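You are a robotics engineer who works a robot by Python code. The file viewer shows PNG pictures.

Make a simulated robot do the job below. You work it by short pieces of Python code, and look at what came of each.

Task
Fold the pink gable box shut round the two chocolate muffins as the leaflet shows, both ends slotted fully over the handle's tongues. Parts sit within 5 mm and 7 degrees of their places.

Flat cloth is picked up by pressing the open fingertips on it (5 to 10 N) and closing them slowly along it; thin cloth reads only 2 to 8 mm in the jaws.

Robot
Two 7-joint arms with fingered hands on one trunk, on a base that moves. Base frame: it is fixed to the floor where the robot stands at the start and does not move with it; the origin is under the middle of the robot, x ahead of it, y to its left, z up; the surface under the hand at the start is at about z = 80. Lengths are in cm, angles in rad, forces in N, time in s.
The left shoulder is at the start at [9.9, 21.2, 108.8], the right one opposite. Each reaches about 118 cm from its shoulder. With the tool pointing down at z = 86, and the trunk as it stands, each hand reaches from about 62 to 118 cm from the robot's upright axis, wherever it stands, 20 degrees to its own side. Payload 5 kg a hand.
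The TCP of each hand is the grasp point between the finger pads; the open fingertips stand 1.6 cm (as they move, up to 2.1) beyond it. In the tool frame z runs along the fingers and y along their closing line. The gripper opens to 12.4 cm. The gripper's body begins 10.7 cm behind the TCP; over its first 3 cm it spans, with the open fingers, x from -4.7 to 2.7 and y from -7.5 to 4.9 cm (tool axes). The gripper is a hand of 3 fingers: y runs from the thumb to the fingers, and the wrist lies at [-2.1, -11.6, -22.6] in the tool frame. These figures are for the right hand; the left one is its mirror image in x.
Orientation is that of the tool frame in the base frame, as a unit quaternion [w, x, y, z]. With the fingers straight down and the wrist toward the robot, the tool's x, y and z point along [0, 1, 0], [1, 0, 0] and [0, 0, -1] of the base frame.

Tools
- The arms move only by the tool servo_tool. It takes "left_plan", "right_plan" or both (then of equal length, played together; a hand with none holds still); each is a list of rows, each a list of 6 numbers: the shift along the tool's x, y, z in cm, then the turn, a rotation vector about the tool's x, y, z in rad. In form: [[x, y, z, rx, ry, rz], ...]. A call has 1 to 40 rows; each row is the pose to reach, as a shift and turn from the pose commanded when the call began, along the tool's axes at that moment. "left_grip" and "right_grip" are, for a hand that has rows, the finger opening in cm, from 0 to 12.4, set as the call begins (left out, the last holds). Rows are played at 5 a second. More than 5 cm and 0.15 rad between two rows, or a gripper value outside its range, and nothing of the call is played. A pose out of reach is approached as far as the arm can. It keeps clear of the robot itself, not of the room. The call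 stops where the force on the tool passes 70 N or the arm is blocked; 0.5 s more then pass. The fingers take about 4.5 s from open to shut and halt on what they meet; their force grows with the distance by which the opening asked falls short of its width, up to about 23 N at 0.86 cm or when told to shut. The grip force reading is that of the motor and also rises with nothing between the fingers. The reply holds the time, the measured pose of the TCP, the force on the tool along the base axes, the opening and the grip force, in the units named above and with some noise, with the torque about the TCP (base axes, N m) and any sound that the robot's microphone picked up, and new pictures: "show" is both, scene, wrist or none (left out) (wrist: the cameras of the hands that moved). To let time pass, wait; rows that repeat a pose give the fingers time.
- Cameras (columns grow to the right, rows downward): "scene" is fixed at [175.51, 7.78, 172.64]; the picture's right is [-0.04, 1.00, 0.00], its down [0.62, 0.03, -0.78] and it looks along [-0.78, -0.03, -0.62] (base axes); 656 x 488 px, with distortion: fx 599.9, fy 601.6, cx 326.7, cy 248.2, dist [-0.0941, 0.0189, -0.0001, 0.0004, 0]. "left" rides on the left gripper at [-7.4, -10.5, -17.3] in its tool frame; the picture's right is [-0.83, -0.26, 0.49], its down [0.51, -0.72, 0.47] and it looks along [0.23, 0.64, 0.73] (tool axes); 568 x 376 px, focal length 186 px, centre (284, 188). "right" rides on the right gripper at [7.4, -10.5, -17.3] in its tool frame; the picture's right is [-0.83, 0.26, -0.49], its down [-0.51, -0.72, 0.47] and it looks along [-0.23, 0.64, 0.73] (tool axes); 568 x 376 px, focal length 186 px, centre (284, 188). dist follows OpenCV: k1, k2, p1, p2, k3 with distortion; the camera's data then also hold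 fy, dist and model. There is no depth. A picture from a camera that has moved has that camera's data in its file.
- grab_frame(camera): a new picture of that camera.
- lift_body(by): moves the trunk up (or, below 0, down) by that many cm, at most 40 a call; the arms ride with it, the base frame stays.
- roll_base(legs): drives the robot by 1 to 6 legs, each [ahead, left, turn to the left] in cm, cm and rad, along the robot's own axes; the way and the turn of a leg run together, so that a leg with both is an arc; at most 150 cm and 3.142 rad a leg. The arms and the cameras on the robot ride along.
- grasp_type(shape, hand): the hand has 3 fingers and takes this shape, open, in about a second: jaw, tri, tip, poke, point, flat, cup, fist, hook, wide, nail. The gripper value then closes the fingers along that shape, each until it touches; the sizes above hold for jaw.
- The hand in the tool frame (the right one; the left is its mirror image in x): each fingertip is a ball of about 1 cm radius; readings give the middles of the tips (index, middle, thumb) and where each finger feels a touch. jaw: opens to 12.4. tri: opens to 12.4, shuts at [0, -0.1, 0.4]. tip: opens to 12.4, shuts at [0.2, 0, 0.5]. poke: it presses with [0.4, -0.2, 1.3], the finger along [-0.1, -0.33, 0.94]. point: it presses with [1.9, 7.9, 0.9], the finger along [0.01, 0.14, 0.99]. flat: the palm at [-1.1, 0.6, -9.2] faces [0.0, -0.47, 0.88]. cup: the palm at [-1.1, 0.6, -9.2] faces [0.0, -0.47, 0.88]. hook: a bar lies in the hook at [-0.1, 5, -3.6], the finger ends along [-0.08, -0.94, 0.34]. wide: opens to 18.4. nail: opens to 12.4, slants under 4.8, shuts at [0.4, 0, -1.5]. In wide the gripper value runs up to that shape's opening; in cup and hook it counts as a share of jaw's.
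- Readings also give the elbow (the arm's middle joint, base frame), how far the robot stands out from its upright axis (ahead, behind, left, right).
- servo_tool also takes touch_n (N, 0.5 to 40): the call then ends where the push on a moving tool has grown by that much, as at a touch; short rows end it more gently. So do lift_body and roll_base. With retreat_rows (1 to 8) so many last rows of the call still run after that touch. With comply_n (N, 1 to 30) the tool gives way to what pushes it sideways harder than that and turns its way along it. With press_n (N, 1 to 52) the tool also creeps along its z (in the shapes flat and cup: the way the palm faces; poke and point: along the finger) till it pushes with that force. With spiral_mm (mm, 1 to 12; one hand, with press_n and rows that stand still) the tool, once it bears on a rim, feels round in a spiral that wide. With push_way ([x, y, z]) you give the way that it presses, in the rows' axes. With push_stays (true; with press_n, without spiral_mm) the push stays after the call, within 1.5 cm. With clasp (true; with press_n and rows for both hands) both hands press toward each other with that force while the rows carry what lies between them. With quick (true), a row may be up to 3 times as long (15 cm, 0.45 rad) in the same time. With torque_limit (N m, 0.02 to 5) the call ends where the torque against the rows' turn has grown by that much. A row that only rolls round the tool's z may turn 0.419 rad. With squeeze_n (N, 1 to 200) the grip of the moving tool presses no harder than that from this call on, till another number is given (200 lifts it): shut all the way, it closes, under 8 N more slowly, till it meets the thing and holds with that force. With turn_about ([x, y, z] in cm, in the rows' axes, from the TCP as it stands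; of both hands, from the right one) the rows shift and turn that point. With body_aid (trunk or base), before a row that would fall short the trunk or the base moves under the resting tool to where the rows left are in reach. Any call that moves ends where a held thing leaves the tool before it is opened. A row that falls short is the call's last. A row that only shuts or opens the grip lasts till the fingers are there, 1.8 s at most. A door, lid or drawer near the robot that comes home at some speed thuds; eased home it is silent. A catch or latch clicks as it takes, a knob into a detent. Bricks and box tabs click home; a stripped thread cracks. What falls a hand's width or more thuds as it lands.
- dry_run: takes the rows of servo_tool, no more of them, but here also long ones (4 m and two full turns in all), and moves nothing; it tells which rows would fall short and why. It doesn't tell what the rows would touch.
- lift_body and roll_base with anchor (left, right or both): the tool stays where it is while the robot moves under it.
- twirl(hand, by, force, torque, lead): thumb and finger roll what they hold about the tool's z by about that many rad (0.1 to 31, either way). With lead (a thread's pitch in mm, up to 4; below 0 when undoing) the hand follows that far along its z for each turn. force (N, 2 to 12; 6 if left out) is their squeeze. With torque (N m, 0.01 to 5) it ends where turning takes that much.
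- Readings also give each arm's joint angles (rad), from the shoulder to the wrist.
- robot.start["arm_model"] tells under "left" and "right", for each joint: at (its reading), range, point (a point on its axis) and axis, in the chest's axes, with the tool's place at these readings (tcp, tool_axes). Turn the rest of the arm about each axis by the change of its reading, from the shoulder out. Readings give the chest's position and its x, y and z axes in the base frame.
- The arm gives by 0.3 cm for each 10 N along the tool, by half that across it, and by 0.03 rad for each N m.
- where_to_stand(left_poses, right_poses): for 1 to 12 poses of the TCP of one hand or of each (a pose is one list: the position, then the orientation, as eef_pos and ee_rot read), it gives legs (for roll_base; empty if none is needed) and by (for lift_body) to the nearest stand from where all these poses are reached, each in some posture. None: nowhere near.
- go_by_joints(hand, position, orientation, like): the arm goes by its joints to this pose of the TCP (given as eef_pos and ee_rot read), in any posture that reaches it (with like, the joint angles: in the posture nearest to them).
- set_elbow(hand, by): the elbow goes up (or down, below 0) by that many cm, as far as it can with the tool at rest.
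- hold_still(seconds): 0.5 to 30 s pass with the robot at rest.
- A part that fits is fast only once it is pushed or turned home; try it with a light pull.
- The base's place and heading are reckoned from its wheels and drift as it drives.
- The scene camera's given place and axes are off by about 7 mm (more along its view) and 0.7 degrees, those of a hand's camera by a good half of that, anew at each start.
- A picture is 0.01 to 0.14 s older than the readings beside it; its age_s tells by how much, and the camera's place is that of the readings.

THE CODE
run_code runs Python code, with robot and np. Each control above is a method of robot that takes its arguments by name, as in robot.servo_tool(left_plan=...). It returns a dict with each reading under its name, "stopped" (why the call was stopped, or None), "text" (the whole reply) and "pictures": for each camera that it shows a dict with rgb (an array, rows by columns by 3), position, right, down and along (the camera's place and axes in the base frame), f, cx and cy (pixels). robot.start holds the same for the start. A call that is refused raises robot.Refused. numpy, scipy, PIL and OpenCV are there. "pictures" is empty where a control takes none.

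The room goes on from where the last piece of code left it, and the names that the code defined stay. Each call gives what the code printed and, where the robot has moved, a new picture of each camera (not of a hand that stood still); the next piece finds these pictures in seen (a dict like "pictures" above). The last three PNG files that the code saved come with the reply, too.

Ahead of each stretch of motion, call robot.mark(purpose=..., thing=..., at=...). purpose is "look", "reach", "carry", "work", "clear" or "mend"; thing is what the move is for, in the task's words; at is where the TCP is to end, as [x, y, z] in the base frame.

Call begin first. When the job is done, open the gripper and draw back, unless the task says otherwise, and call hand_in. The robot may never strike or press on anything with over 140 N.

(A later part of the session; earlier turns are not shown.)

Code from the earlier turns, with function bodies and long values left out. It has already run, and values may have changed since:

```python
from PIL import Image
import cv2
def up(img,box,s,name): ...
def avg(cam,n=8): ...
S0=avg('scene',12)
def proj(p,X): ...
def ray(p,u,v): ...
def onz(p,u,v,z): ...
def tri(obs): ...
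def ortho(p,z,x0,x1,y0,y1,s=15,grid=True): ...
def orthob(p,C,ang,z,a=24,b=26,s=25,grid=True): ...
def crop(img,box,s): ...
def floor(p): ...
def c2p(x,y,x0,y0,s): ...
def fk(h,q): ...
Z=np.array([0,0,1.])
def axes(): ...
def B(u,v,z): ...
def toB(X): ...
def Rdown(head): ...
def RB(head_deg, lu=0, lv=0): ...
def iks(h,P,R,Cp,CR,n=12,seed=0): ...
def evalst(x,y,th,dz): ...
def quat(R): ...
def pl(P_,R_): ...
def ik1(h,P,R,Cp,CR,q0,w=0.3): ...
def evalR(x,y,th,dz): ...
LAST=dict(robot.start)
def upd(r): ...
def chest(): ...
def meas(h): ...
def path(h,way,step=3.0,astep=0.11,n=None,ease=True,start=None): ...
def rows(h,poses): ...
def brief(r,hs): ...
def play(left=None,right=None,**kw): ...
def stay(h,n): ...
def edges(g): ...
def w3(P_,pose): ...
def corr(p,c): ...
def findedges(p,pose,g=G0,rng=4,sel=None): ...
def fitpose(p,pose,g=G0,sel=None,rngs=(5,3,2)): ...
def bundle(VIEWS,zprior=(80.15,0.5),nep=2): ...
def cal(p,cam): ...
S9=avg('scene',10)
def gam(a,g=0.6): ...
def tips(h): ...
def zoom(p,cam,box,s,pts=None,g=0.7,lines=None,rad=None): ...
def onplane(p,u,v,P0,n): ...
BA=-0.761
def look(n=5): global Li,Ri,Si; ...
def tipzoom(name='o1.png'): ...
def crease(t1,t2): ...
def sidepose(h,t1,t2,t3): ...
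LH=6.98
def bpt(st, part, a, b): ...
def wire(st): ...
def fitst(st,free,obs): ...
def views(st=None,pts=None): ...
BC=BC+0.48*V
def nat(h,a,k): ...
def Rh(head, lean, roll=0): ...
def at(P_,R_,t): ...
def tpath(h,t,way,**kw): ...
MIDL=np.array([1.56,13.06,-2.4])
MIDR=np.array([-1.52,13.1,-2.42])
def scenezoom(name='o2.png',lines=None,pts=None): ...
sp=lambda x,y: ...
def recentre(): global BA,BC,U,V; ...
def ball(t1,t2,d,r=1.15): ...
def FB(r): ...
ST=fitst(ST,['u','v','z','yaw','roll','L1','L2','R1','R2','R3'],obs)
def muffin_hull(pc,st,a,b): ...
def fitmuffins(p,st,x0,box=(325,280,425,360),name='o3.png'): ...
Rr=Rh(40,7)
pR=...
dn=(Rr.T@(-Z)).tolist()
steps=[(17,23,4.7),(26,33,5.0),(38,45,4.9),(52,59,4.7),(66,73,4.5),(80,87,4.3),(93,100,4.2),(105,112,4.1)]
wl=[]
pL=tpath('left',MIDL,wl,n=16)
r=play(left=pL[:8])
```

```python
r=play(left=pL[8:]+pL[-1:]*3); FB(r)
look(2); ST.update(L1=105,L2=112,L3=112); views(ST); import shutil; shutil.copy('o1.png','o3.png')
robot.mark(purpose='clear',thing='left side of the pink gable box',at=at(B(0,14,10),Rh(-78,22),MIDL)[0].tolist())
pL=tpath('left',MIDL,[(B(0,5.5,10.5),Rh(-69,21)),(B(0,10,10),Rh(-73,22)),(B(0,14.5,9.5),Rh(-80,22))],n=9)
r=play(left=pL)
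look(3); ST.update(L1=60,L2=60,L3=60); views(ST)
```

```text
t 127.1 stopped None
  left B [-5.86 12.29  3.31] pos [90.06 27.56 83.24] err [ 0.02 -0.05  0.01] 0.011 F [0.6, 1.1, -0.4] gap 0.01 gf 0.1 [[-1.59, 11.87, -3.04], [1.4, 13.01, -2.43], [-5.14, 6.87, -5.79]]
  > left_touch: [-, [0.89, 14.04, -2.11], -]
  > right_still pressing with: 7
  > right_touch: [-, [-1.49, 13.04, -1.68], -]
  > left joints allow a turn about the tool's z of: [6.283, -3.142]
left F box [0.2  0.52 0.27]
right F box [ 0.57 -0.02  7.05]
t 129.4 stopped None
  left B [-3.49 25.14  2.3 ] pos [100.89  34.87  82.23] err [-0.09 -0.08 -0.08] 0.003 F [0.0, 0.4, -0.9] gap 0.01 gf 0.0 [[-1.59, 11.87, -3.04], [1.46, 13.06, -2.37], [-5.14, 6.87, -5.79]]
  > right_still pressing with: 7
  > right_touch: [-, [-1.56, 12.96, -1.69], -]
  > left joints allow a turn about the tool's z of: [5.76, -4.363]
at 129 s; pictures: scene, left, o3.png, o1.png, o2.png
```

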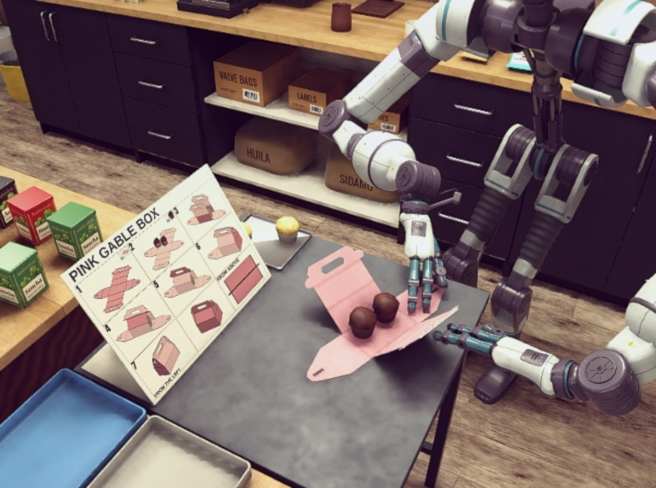

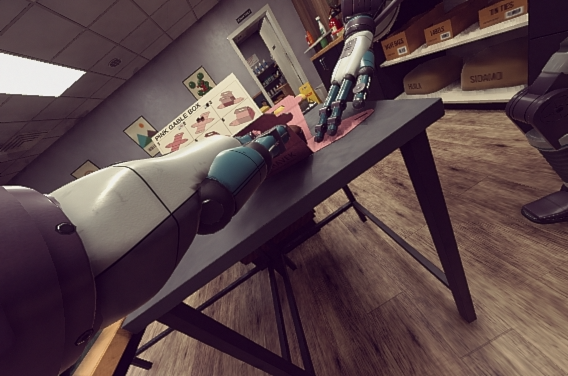

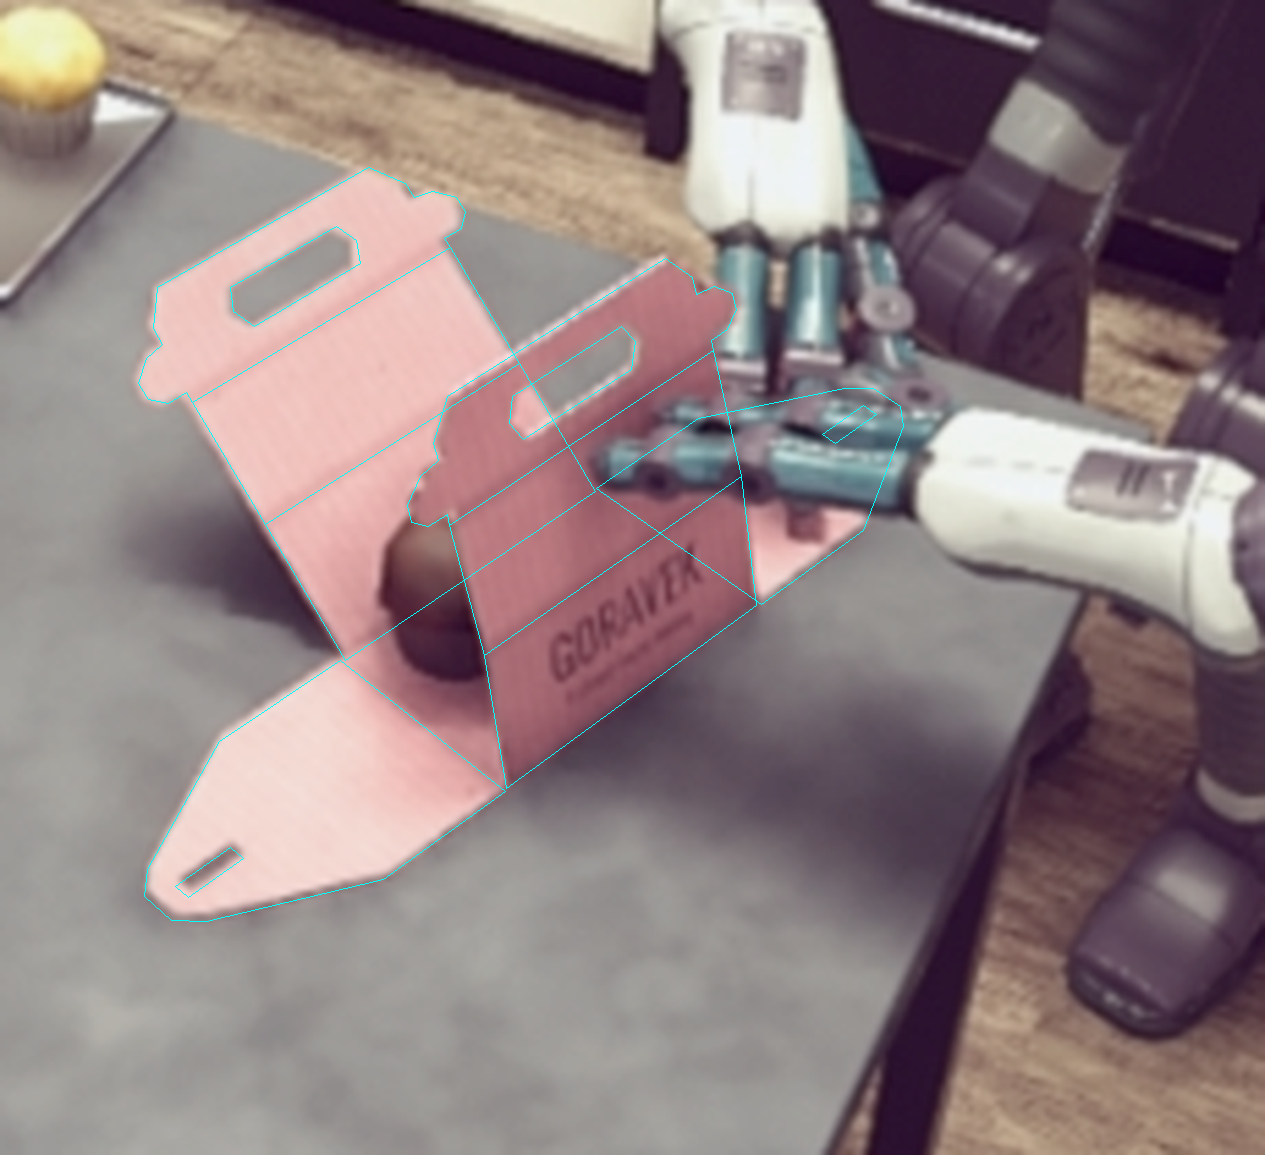

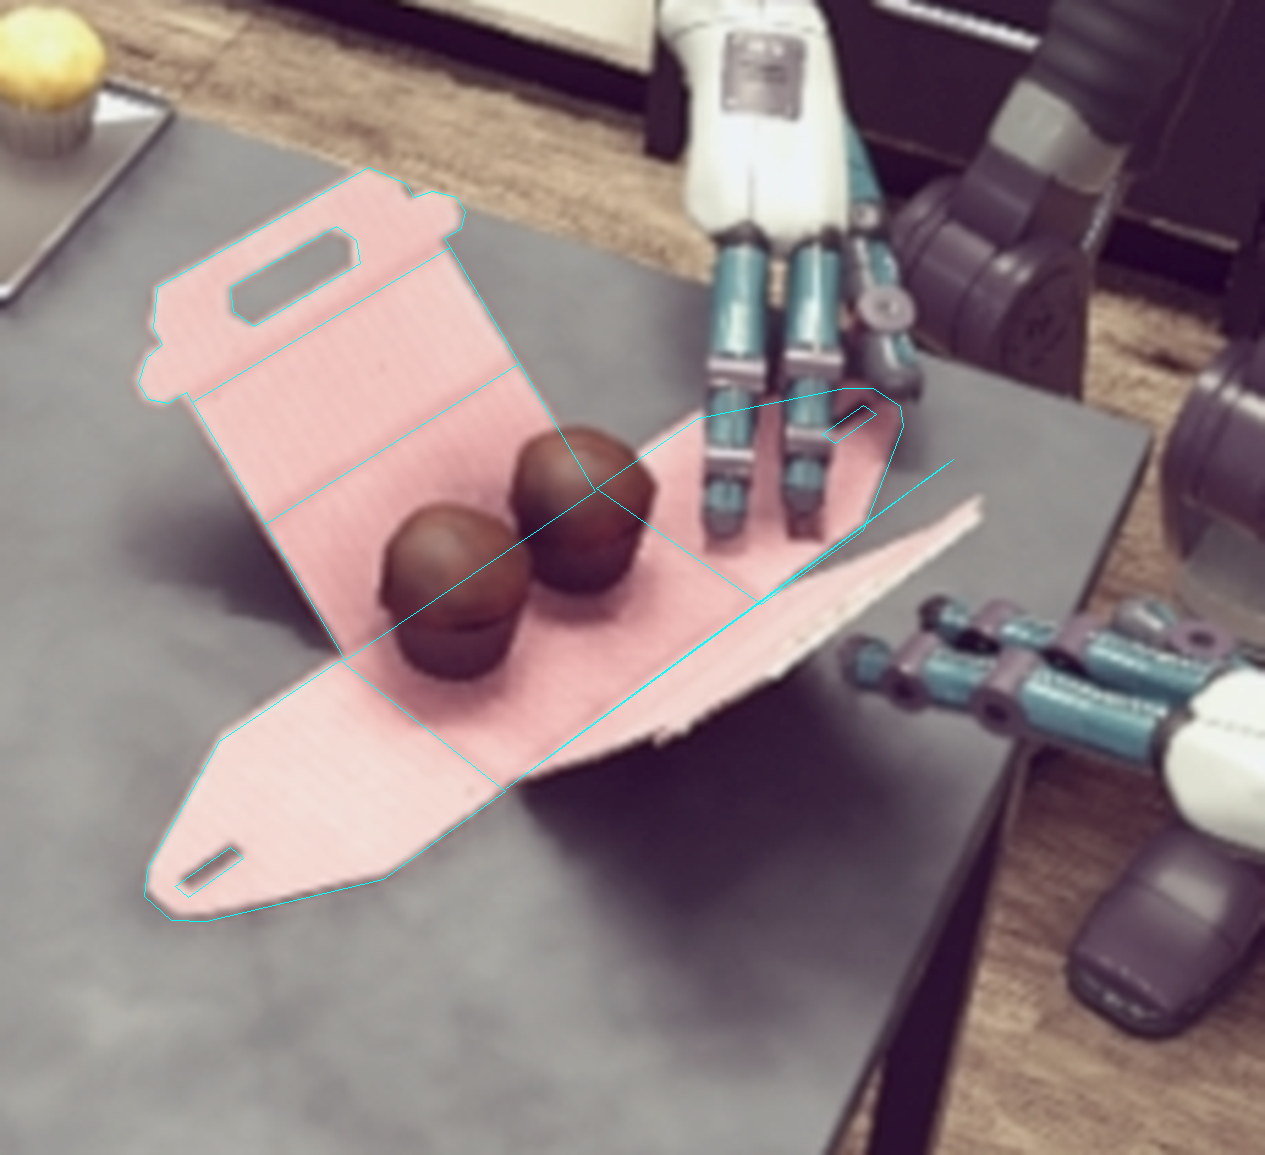

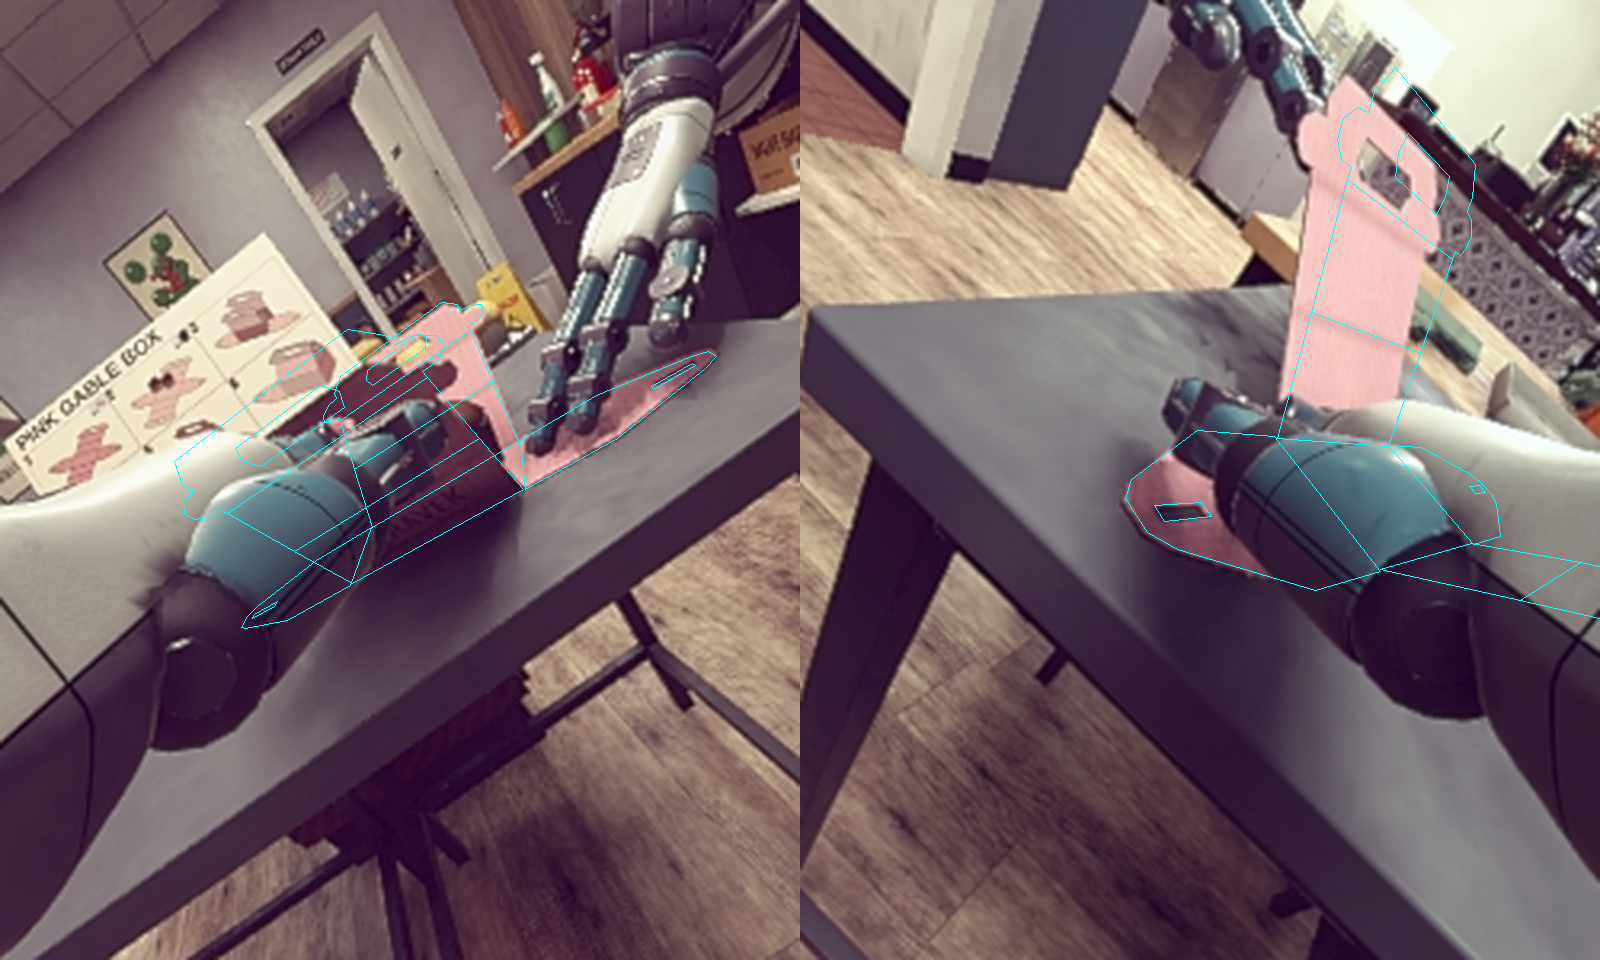

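```python
from scipy.optimize import minimize
def fitmuffins(p,st,x0,box=(325,280,425,360),name='o3.png'):
    pc=cal(p,'scene'); s=8; im=crop(p['rgb'],box,s).astype(float)
    m=np.clip((122-im[...,0])/30,0,1); m=np.maximum(m,np.clip((172-im[...,0])/25,0,1)*(im[...,1]>=im[...,2]-1))
    def hulls(x): return [((muffin_hull(pc,st,x[2*i],x[2*i+1])-box[:2]+0.5)*s).astype(np.int32) for i in range(2)]
    def sc(x):
        k=np.zeros(m.shape,np.uint8)
        for h in hulls(x): cv2.fillConvexPoly(k,h,1)
        return -((2*m-1)*k).sum()
    x=minimize(sc,x0,method='Nelder-Mead',options=dict(initial_simplex=np.vstack([x0,np.array(x0)+0.5*np.eye(4)]),xatol=0.01)).x
    o=np.ascontiguousarray(im.astype(np.uint8)); cv2.polylines(o,hulls(x),True,(0,255,0),1)
    for L_ in wire(st)[-4::2]: cv2.polylines(o,[((proj(pc,np.array(L_))-box[:2]+0.5)*s).astype(np.int32)],False,(0,255,255),1)
    return np.round(x,2),o
Si=avg('scene',8); Sc=cal(Si,'scene')
obs=[(Sc,('base',LH,4.43),sp(508,786)),(Sc,('base',LH,-4.43),sp(341,655)),(Sc,('EF',0,10.6),sp(208,868)),(Sc,('EF',-4.43,6.2),sp(217,738)),(Sc,('EF',4.43,6.2),sp(386,876)),(Sc,('EN',-4.43,6.2),sp(694,414))]
ST.update(L1=52,L2=52,L3=52); ST=fitst(ST,['u','v','yaw'],obs)
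x,o=fitmuffins(Si,ST,[3.4,-2,-3.3,-2]); print(x)
sv=(BC.copy(),BA); BC=np.array([80.426,11.665,79.93]); BA=-0.761; U,V=axes()
s0={k:0 for k in ST}; Sc0=cal(S0,'scene'); p0=lambda x,y:c2p(x,y,230,190,5)
s0=fitst(s0,['u','v','yaw'],[(Sc0,('base',LH,4.43),p0(642,752)),(Sc0,('base',LH,-4.43),p0(491,641)),(Sc0,('base',-LH,4.43),p0(863,585)),(Sc0,('base',-LH,-4.43),p0(714,487)),(Sc0,('EF',0,10.6),p0(381,826)),(Sc0,('EN',0,10.6),p0(937,428))])
x9,o9=fitmuffins(S9,s0,[3.4,0,-3.3,0],box=(320,265,420,345)); print(x9)
BC,BA=sv; U,V=axes()
Image.fromarray(np.hstack([o,o9])).save('o1.png')
```

```text
{'u': -0.09, 'v': -0.2, 'z': 0.0, 'yaw': 0.36, 'roll': 0.0, 'pitch': 0.0, 'L1': 52.0, 'L2': 52.0, 'L3': 52.0, 'R1': 40.0, 'R2': 40.0, 'R3': 38.0, 'EF': 0.0, 'EN': 0.0} res [-0.2 -0.2  0.   0.   0.3  0.1  0.2  0.1 -0.4 -0.1  0.   0. ]
[ 3.45 -1.93 -3.34 -1.91]
{'u': -0.11, 'v': -0.05, 'z': 0.0, 'yaw': -0.05, 'roll': 0.0, 'pitch': 0.0, 'L1': 0.0, 'L2': 0.0, 'L3': 0.0, 'R1': 0.0, 'R2': 0.0, 'R3': 0.0, 'EF': 0.0, 'EN': 0.0} res [ 0.1 -0.7  0.8 -0.2 -0.6  0.4 -0.2  0.6  0.1 -0.1 -0.2  0.3]
[ 3.56 -0.07 -3.1   0.13]
at 129 s; pictures: o1.png
```

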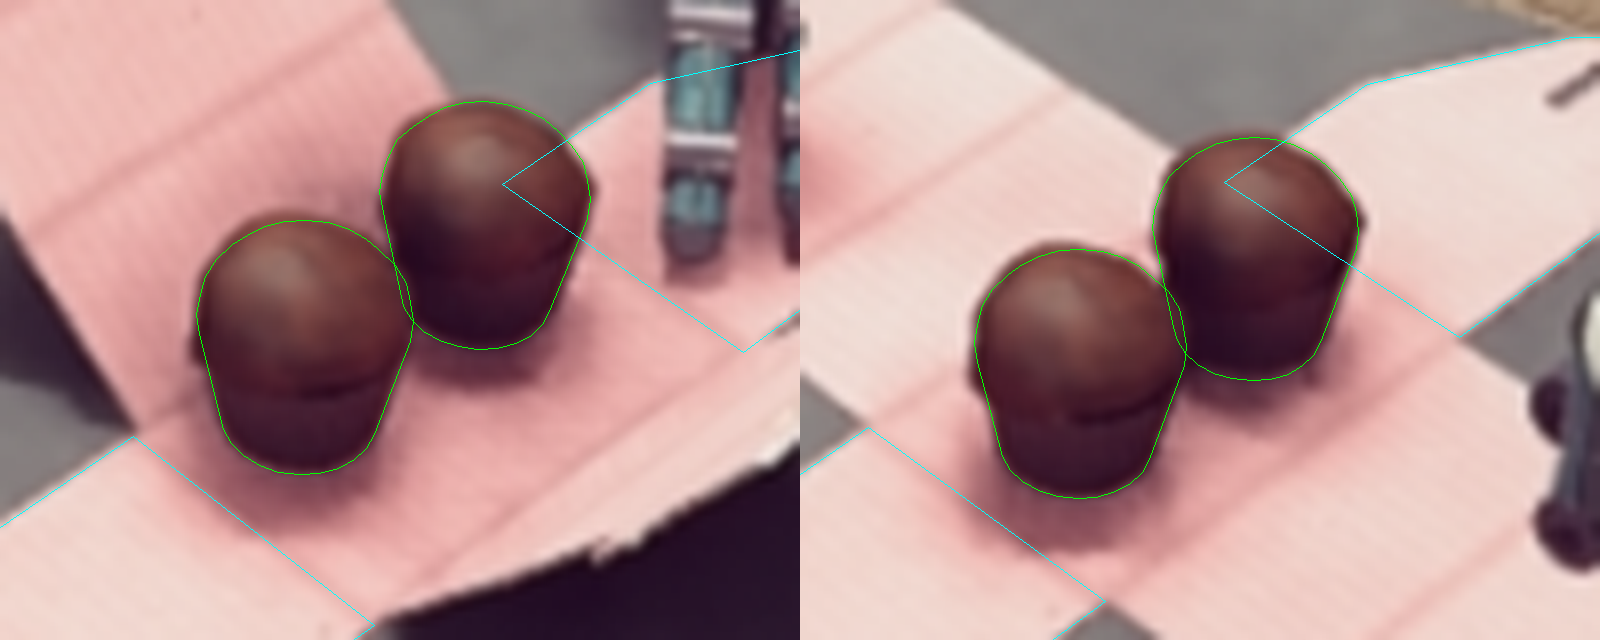

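```python
ST.update(u=0,v=-0.13,yaw=0.3); recentre()
robot.mark(purpose='mend',thing='near chocolate muffin',at=B(-3.4,0,3.6).tolist())
r=upd(robot.grasp_type(shape='jaw',hand='left')); brief(r,['left'])
RL=Rh(-90,0)
pL=path('left',[(B(-3.4,23,13),Rh(-83,16)),(B(-3.4,10,18.5),Rh(-88,4)),(B(-3.4,0,15),RL),(B(-3.45,-1.9,8.5),RL)],step=3.2)
print(robot.dry_run(left_plan=rows('left',pL))['text'])
r=play(left=pL,left_grip=7.0)
print(LAST['left_joint angles'])
look(3); views(ST)
Image.fromarray(np.hstack([orthob(cal(Li,'left'),BC,BA,83.9,10,10,35),orthob(cal(Li,'left'),BC,BA,80.12,10,10,35)])).save('o3.png')
```

```text
box [85.3  14.67 79.93] -0.789
t 130.3 stopped None
  left B [-3.28 25.44  2.39] pos [101.05  34.92  82.32] err [ 0.07 -0.03  0.01] 0.005 F [0.2, -0.3, 0.0] gap 11.82 gf 0.0 [[-0.88, 7.37, 0.33], [1.6, 7.94, 0.52], [-1.08, -6.33, 0.54]]
  > right_still pressing with: 7
  > right_touch: [-, [-1.53, 12.96, -1.65], -]
every row is in reach
left fingertips at the last pose, as now bent (base frame): [[75.8, 11.1, 88.1], [77.2, 8.9, 87.9], [85.4, 20.9, 87.9]]
t 134.0 stopped None
  left B [-3.28 -2.02  8.59] pos [81.55 15.58 88.52] err [ 0.03 -0.21  0.09] 0.001 F [-0.3, 0.2, 0.3] gap 7.06 gf 0.1 [[-0.78, 4.39, 0.5], [1.54, 4.45, 0.47], [-0.04, -4.6, 0.45]]
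  > right_still pressing with: 7
  > right_touch: [-, [-1.46, 13.01, -1.71], -]
  > left joints allow a turn about the tool's z of: [5.411, -0.349]
[2.234, 0.661, -2.236, 1.689, -0.738, 0.62, 1.981]
at 134 s; pictures: scene, left, o1.png, o2.png, o3.png
```

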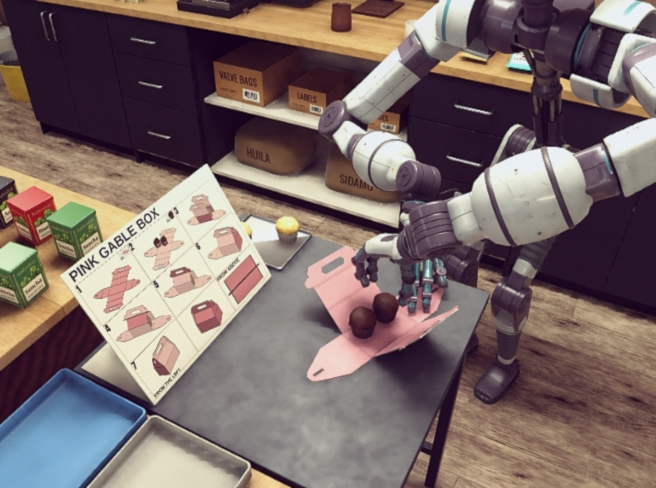

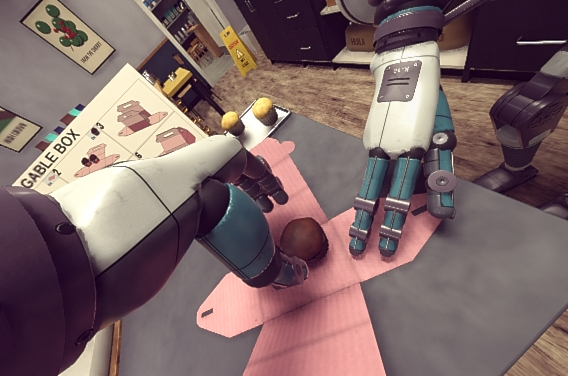

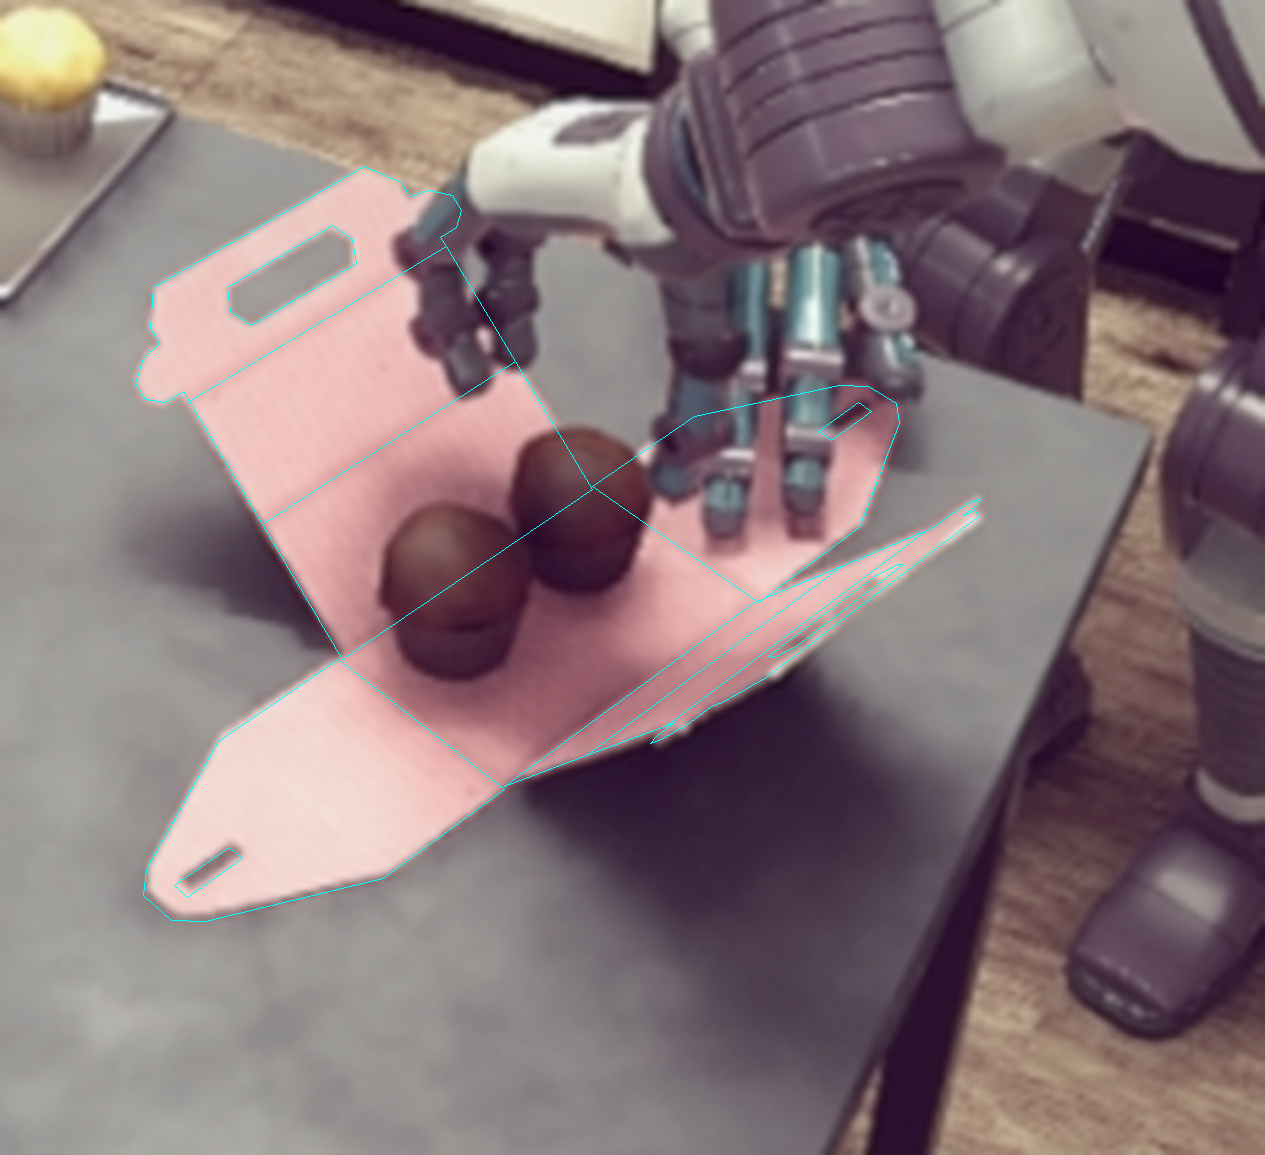

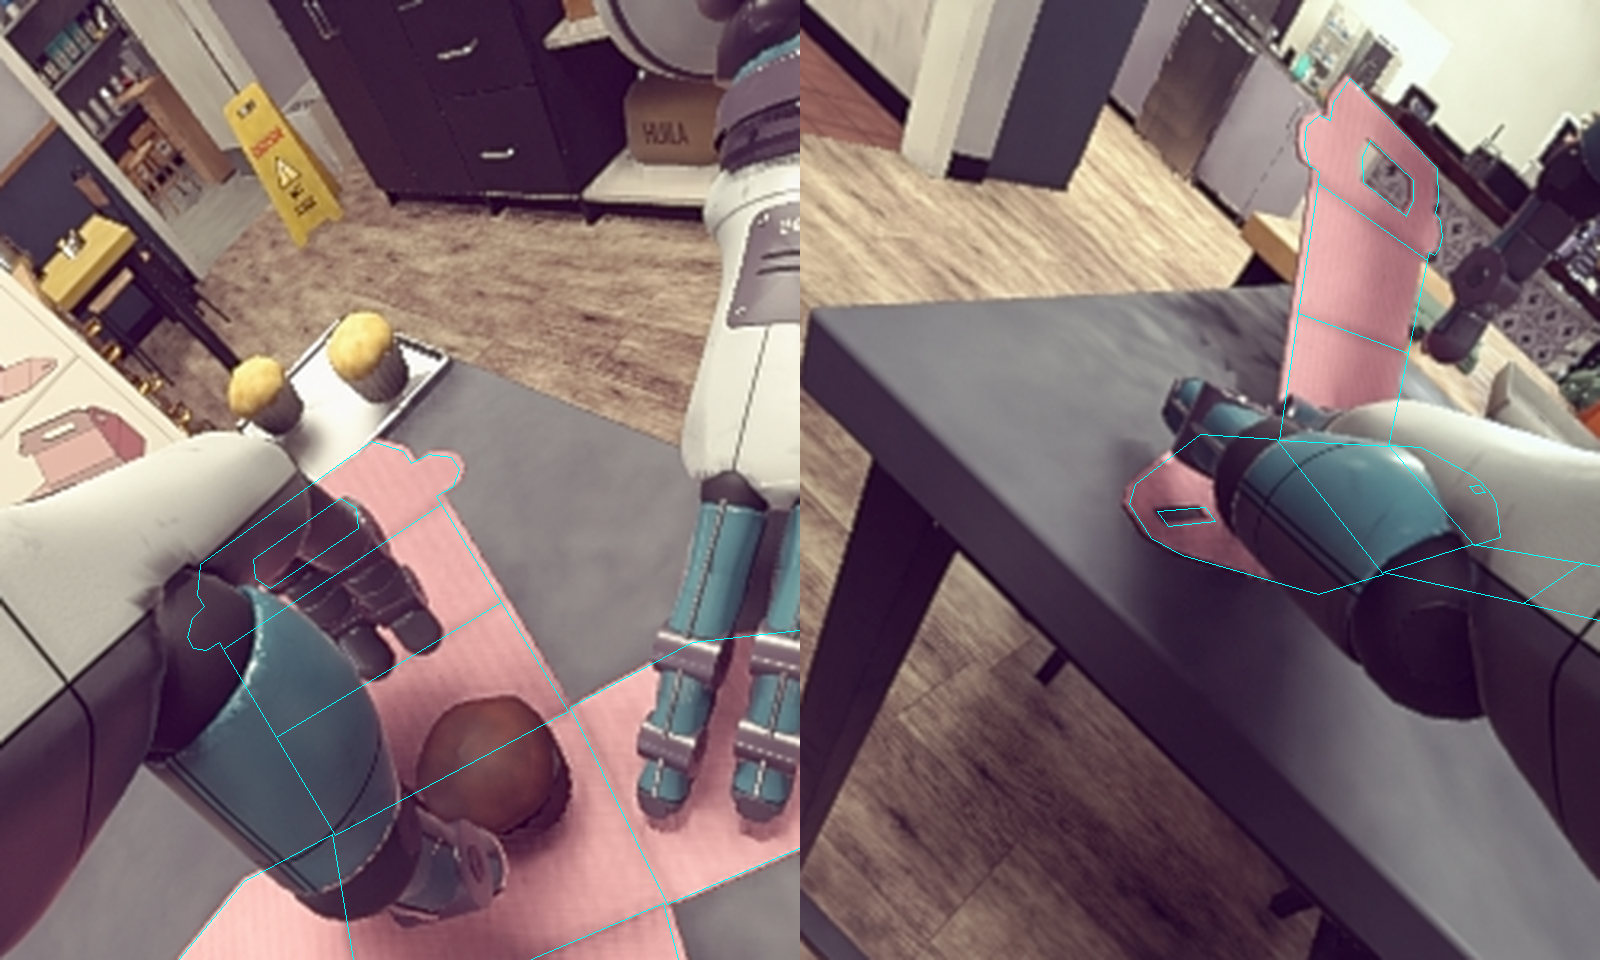

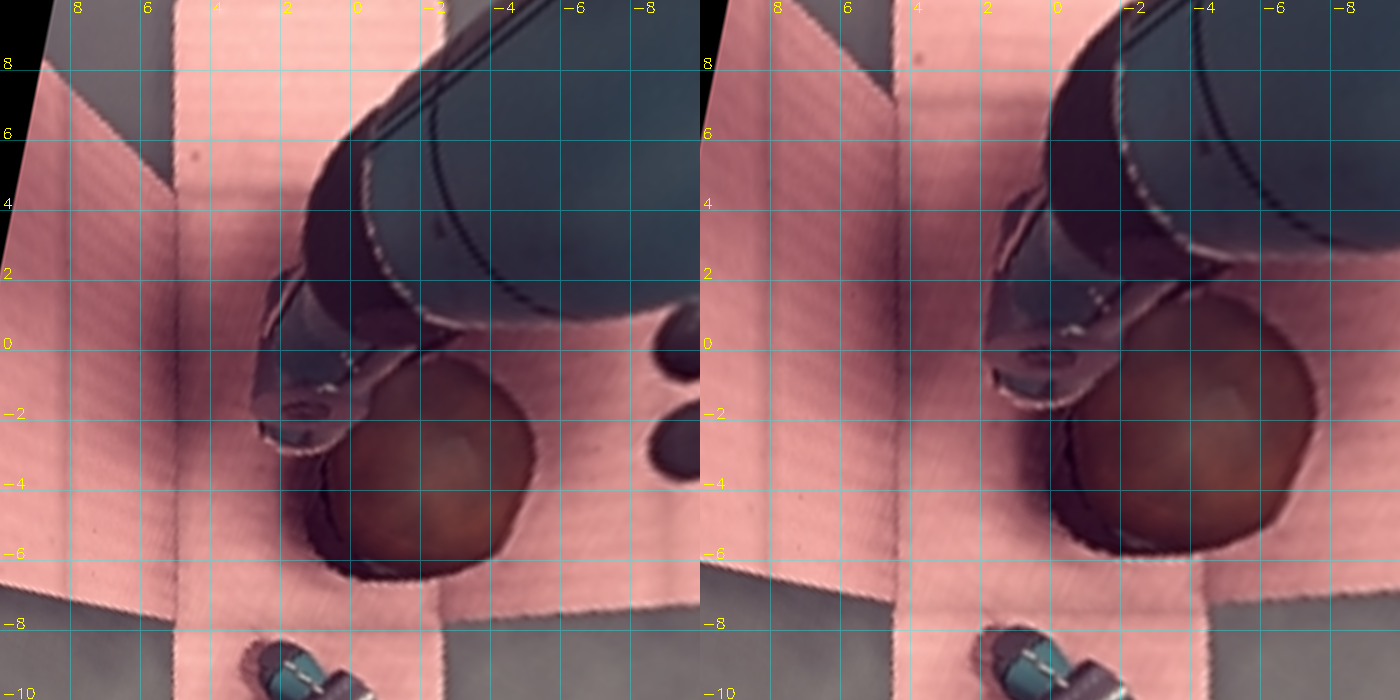

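```python
BC=B(-0.1,0,0)
r=play(left=path('left',[(B(-3.55,-1.9,3.65),RL)],step=1.5))
r=play(left=stay('left',4),left_grip=0,squeeze_n=4)
assert 3.5<r['left_finger_gap']<6
r=play(left=path('left',[(B(-3.55,-1.7,3.95),RL),(B(-3.55,-0.2,3.95),RL),(B(-3.55,0,3.63),RL)],n=6))
r=play(left=stay('left',1),left_grip=7.0)
robot.mark(purpose='mend',thing='far chocolate muffin',at=B(3.4,0,3.6).tolist())
r=play(left=path('left',[(B(-3.5,0,7.3),RL),(B(0,-1,8.5),RL),(B(3.25,-1.9,7.5),RL)],step=2.0))
look(3)
x,o=fitmuffins(Si,ST,[3.4,-2,-3.4,0]); print(x)
Image.fromarray(np.hstack([orthob(cal(Li,'left'),BC,BA,83.9,10,10,32),o])).save('o3.png')
```

```text
t 135.1 stopped None
  left B [-3.37 -1.84  3.53] pos [81.55 15.84 83.46] err [ 0.17 -0.09 -0.12] 0.001 F [0.5, 0.6, -0.4] gap 7.06 gf 0.0 [[-0.78, 4.39, 0.5], [1.54, 4.45, 0.47], [-0.04, -4.6, 0.45]]
  > right_still pressing with: 7
  > right_touch: [-, [-1.54, 13.02, -1.75], -]
  > left joints allow a turn about the tool's z of: [5.585, -0.349]
t 137.1 stopped None
  left B [-3.36 -1.83  3.55] pos [81.56 15.84 83.48] err [ 0.18 -0.09 -0.1 ] 0.001 F [-0.6, 0.8, 0.4] gap 4.77 gf 4.2 [[-0.79, 3.4, 0.5], [1.67, 3.03, 0.56], [0.02, -3.6, 0.35]]
  > left_touch: [[-0.59, 2.59, 0.35], [1.11, 2.43, 0.19], [0.08, -2.78, 0.16]]
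  > right_still pressing with: 7
  > right_touch: [-, [-1.42, 13.0, -1.76], -]
  > left joints allow a turn about the tool's z of: [5.585, -0.349]
t 138.9 stopped None
  left B [-3.35 -0.07  3.68] pos [82.82 17.07 83.61] err [ 0.09 -0.2   0.05] 0.003 F [0.4, -0.2, 0.8] gap 4.34 gf 3.8 [[-0.89, 3.35, 0.48], [1.68, 2.96, 0.49], [-0.08, -3.38, 0.44]]
  > left_touch: [[-0.56, 2.52, 0.42], [1.14, 2.22, 0.29], [-0.02, -2.44, 0.24]]
  > right_still pressing with: 7
  > right_touch: [-, [-1.44, 13.0, -1.71], -]
  > left joints allow a turn about the tool's z of: [5.411, -0.349]
t 140.6 stopped None
  left B [-3.36 -0.07  3.66] pos [82.81 17.08 83.59] err [ 0.08 -0.19  0.03] 0.003 F [-0.6, 0.4, 0.7] gap 6.93 gf 0.1 [[-0.87, 4.49, 0.58], [1.62, 4.48, 0.51], [-0.02, -4.65, 0.44]]
  > right_still pressing with: 7
  > right_touch: [-, [-1.48, 12.94, -1.64], -]
  > left joints allow a turn about the tool's z of: [5.411, -0.349]
t 142.5 stopped None
  left B [ 3.23 -1.95  7.42] pos [86.12 11.08 87.35] err [-0.05 -0.02 -0.08] 0.001 F [-0.6, -0.1, 0.6] gap 7.03 gf 0.1 [[-0.8, 4.47, 0.5], [1.62, 4.48, 0.51], [-0.02, -4.65, 0.44]]
  > right_still pressing with: 7
  > right_touch: [-, [-1.49, 12.96, -1.72], -]
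  > left joints allow a turn about the tool's z of: [5.411, -0.524]
[ 3.55 -2.02 -3.22 -0.02]
at 143 s; pictures: scene, left, o3.png
```

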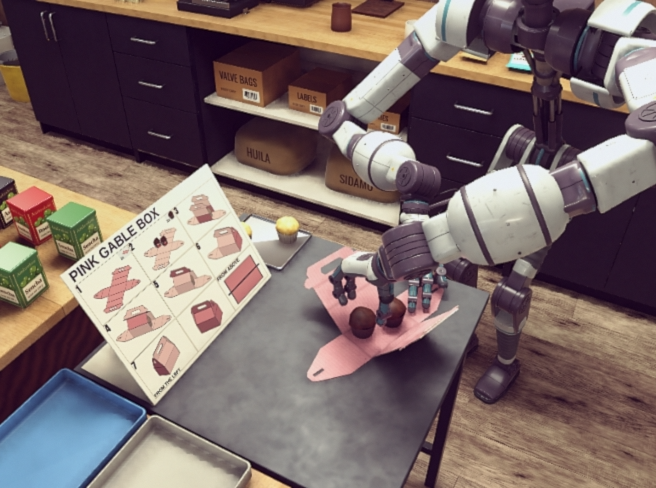

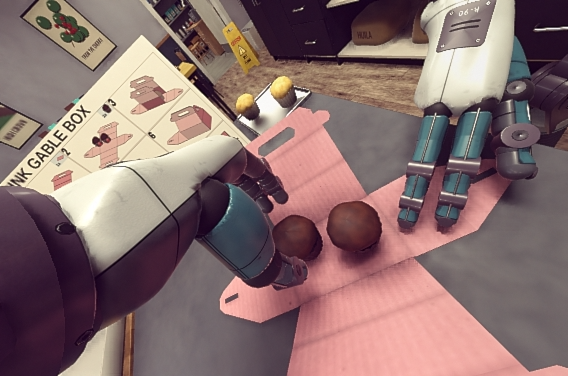

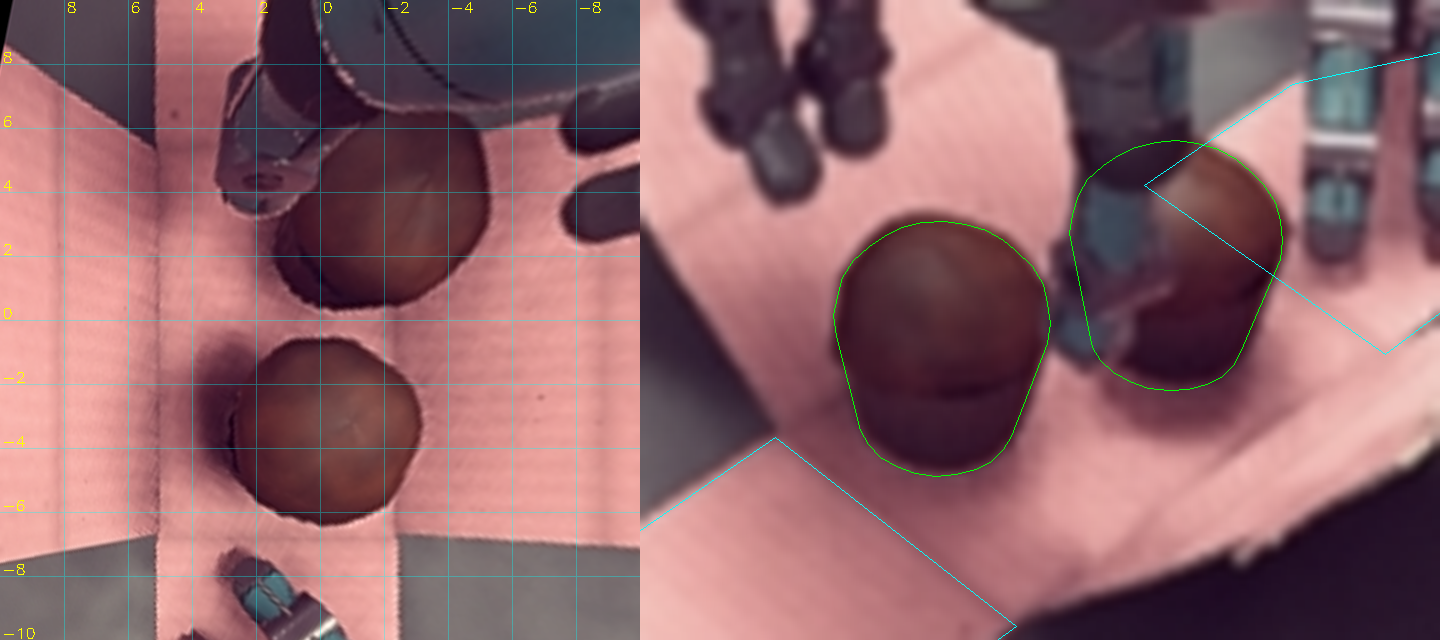

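```python
r=play(left=path('left',[(B(3.3,-1.95,3.65),RL)],step=1.5))
r=play(left=stay('left',4),left_grip=0,squeeze_n=4)
assert 3.5<r['left_finger_gap']<6
r=play(left=path('left',[(B(3.3,-1.7,3.95),RL),(B(3.3,-0.1,3.95),RL),(B(3.3,0.05,3.63),RL)],n=6))
r=play(left=stay('left',1),left_grip=7.0)
robot.mark(purpose='clear',thing='far chocolate muffin',at=B(3,0.5,10).tolist())
r=play(left=path('left',[(B(3.3,0.05,7.3),RL),(B(2.8,0.5,10.5),RL)],step=2.2))
look(3)
x,o=fitmuffins(Si,ST,[3.4,0,-3.4,0]); print(x)
Image.fromarray(np.hstack([orthob(cal(Li,'left'),BC,BA,83.9,10,10,32),o])).save('o3.png')
Image.fromarray(zoom(Ri,'right',(330,0,568,250),5,tips('left'),rad=1)).save('o2.png')
```

```text
t 143.6 stopped None
  left B [ 3.39 -1.94  3.69] pos [86.24 10.97 83.62] err [ 0.07 -0.06  0.04] 0.001 F [0.3, 0.3, 0.1] gap 7.03 gf 0.0 [[-0.8, 4.47, 0.5], [1.62, 4.48, 0.51], [-0.02, -4.65, 0.44]]
  > right_still pressing with: 7
  > right_touch: [-, [-1.54, 12.91, -1.74], -]
  > left joints allow a turn about the tool's z of: [5.411, -0.524]
t 145.9 stopped None
  left B [ 3.4  -1.94  3.66] pos [86.25 10.97 83.59] err [ 0.08 -0.06  0.01] 0.001 F [-0.2, -0.2, 0.1] gap 4.63 gf 4.0 [[-0.9, 3.15, 0.45], [1.55, 2.96, 0.51], [0.04, -3.65, 0.32]]
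  > left_touch: [[-0.7, 2.55, 0.33], [1.18, 2.29, 0.25], [-0.04, -2.7, 0.22]]
  > right_still pressing with: 7
  > right_touch: [-, [-1.49, 12.97, -1.65], -]
  > left joints allow a turn about the tool's z of: [5.411, -0.524]
t 147.6 stopped None
  left B [3.39 0.06 3.68] pos [87.66 12.38 83.61] err [ 0.07 -0.06  0.05] 0.003 F [0.4, 0.4, -0.3] gap 4.51 gf 4.1 [[-0.81, 3.1, 0.5], [1.67, 2.85, 0.36], [0.0, -3.47, 0.28]]
  > left_touch: [[-0.6, 2.41, 0.3], [1.18, 2.24, 0.28], [-0.05, -2.6, 0.22]]
  > right_still pressing with: 7
  > right_touch: [-, [-1.42, 12.98, -1.7], -]
  > left joints allow a turn about the tool's z of: [5.411, -0.524]
t 149.2 stopped None
  left B [3.38 0.05 3.7 ] pos [87.65 12.38 83.63] err [ 0.06 -0.06  0.07] 0.003 F [-0.2, 1.1, 0.2] gap 6.81 gf 0.1 [[-0.8, 4.36, 0.5], [1.63, 4.43, 0.51], [0.02, -4.63, 0.43]]
  > right_still pressing with: 7
  > right_touch: [-, [-1.47, 13.02, -1.72], -]
  > left joints allow a turn about the tool's z of: [5.411, -0.524]
t 150.6 stopped None
  left B [ 2.88  0.52 10.42] pos [87.63 13.07 90.35] err [ 0.07 -0.04 -0.08] 0.001 F [-0.1, -0.3, -0.3] gap 6.82 gf 0.0 [[-0.8, 4.36, 0.5], [1.63, 4.43, 0.51], [0.02, -4.63, 0.43]]
  > right_still pressing with: 7
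  > right_touch: [-, [-1.48, 13.05, -1.67], -]
  > left joints allow a turn about the tool's z of: [5.236, -0.524]
[ 3.65  0.18 -3.26  0.1 ]
at 151 s; pictures: scene, left, o3.png, o2.png
```

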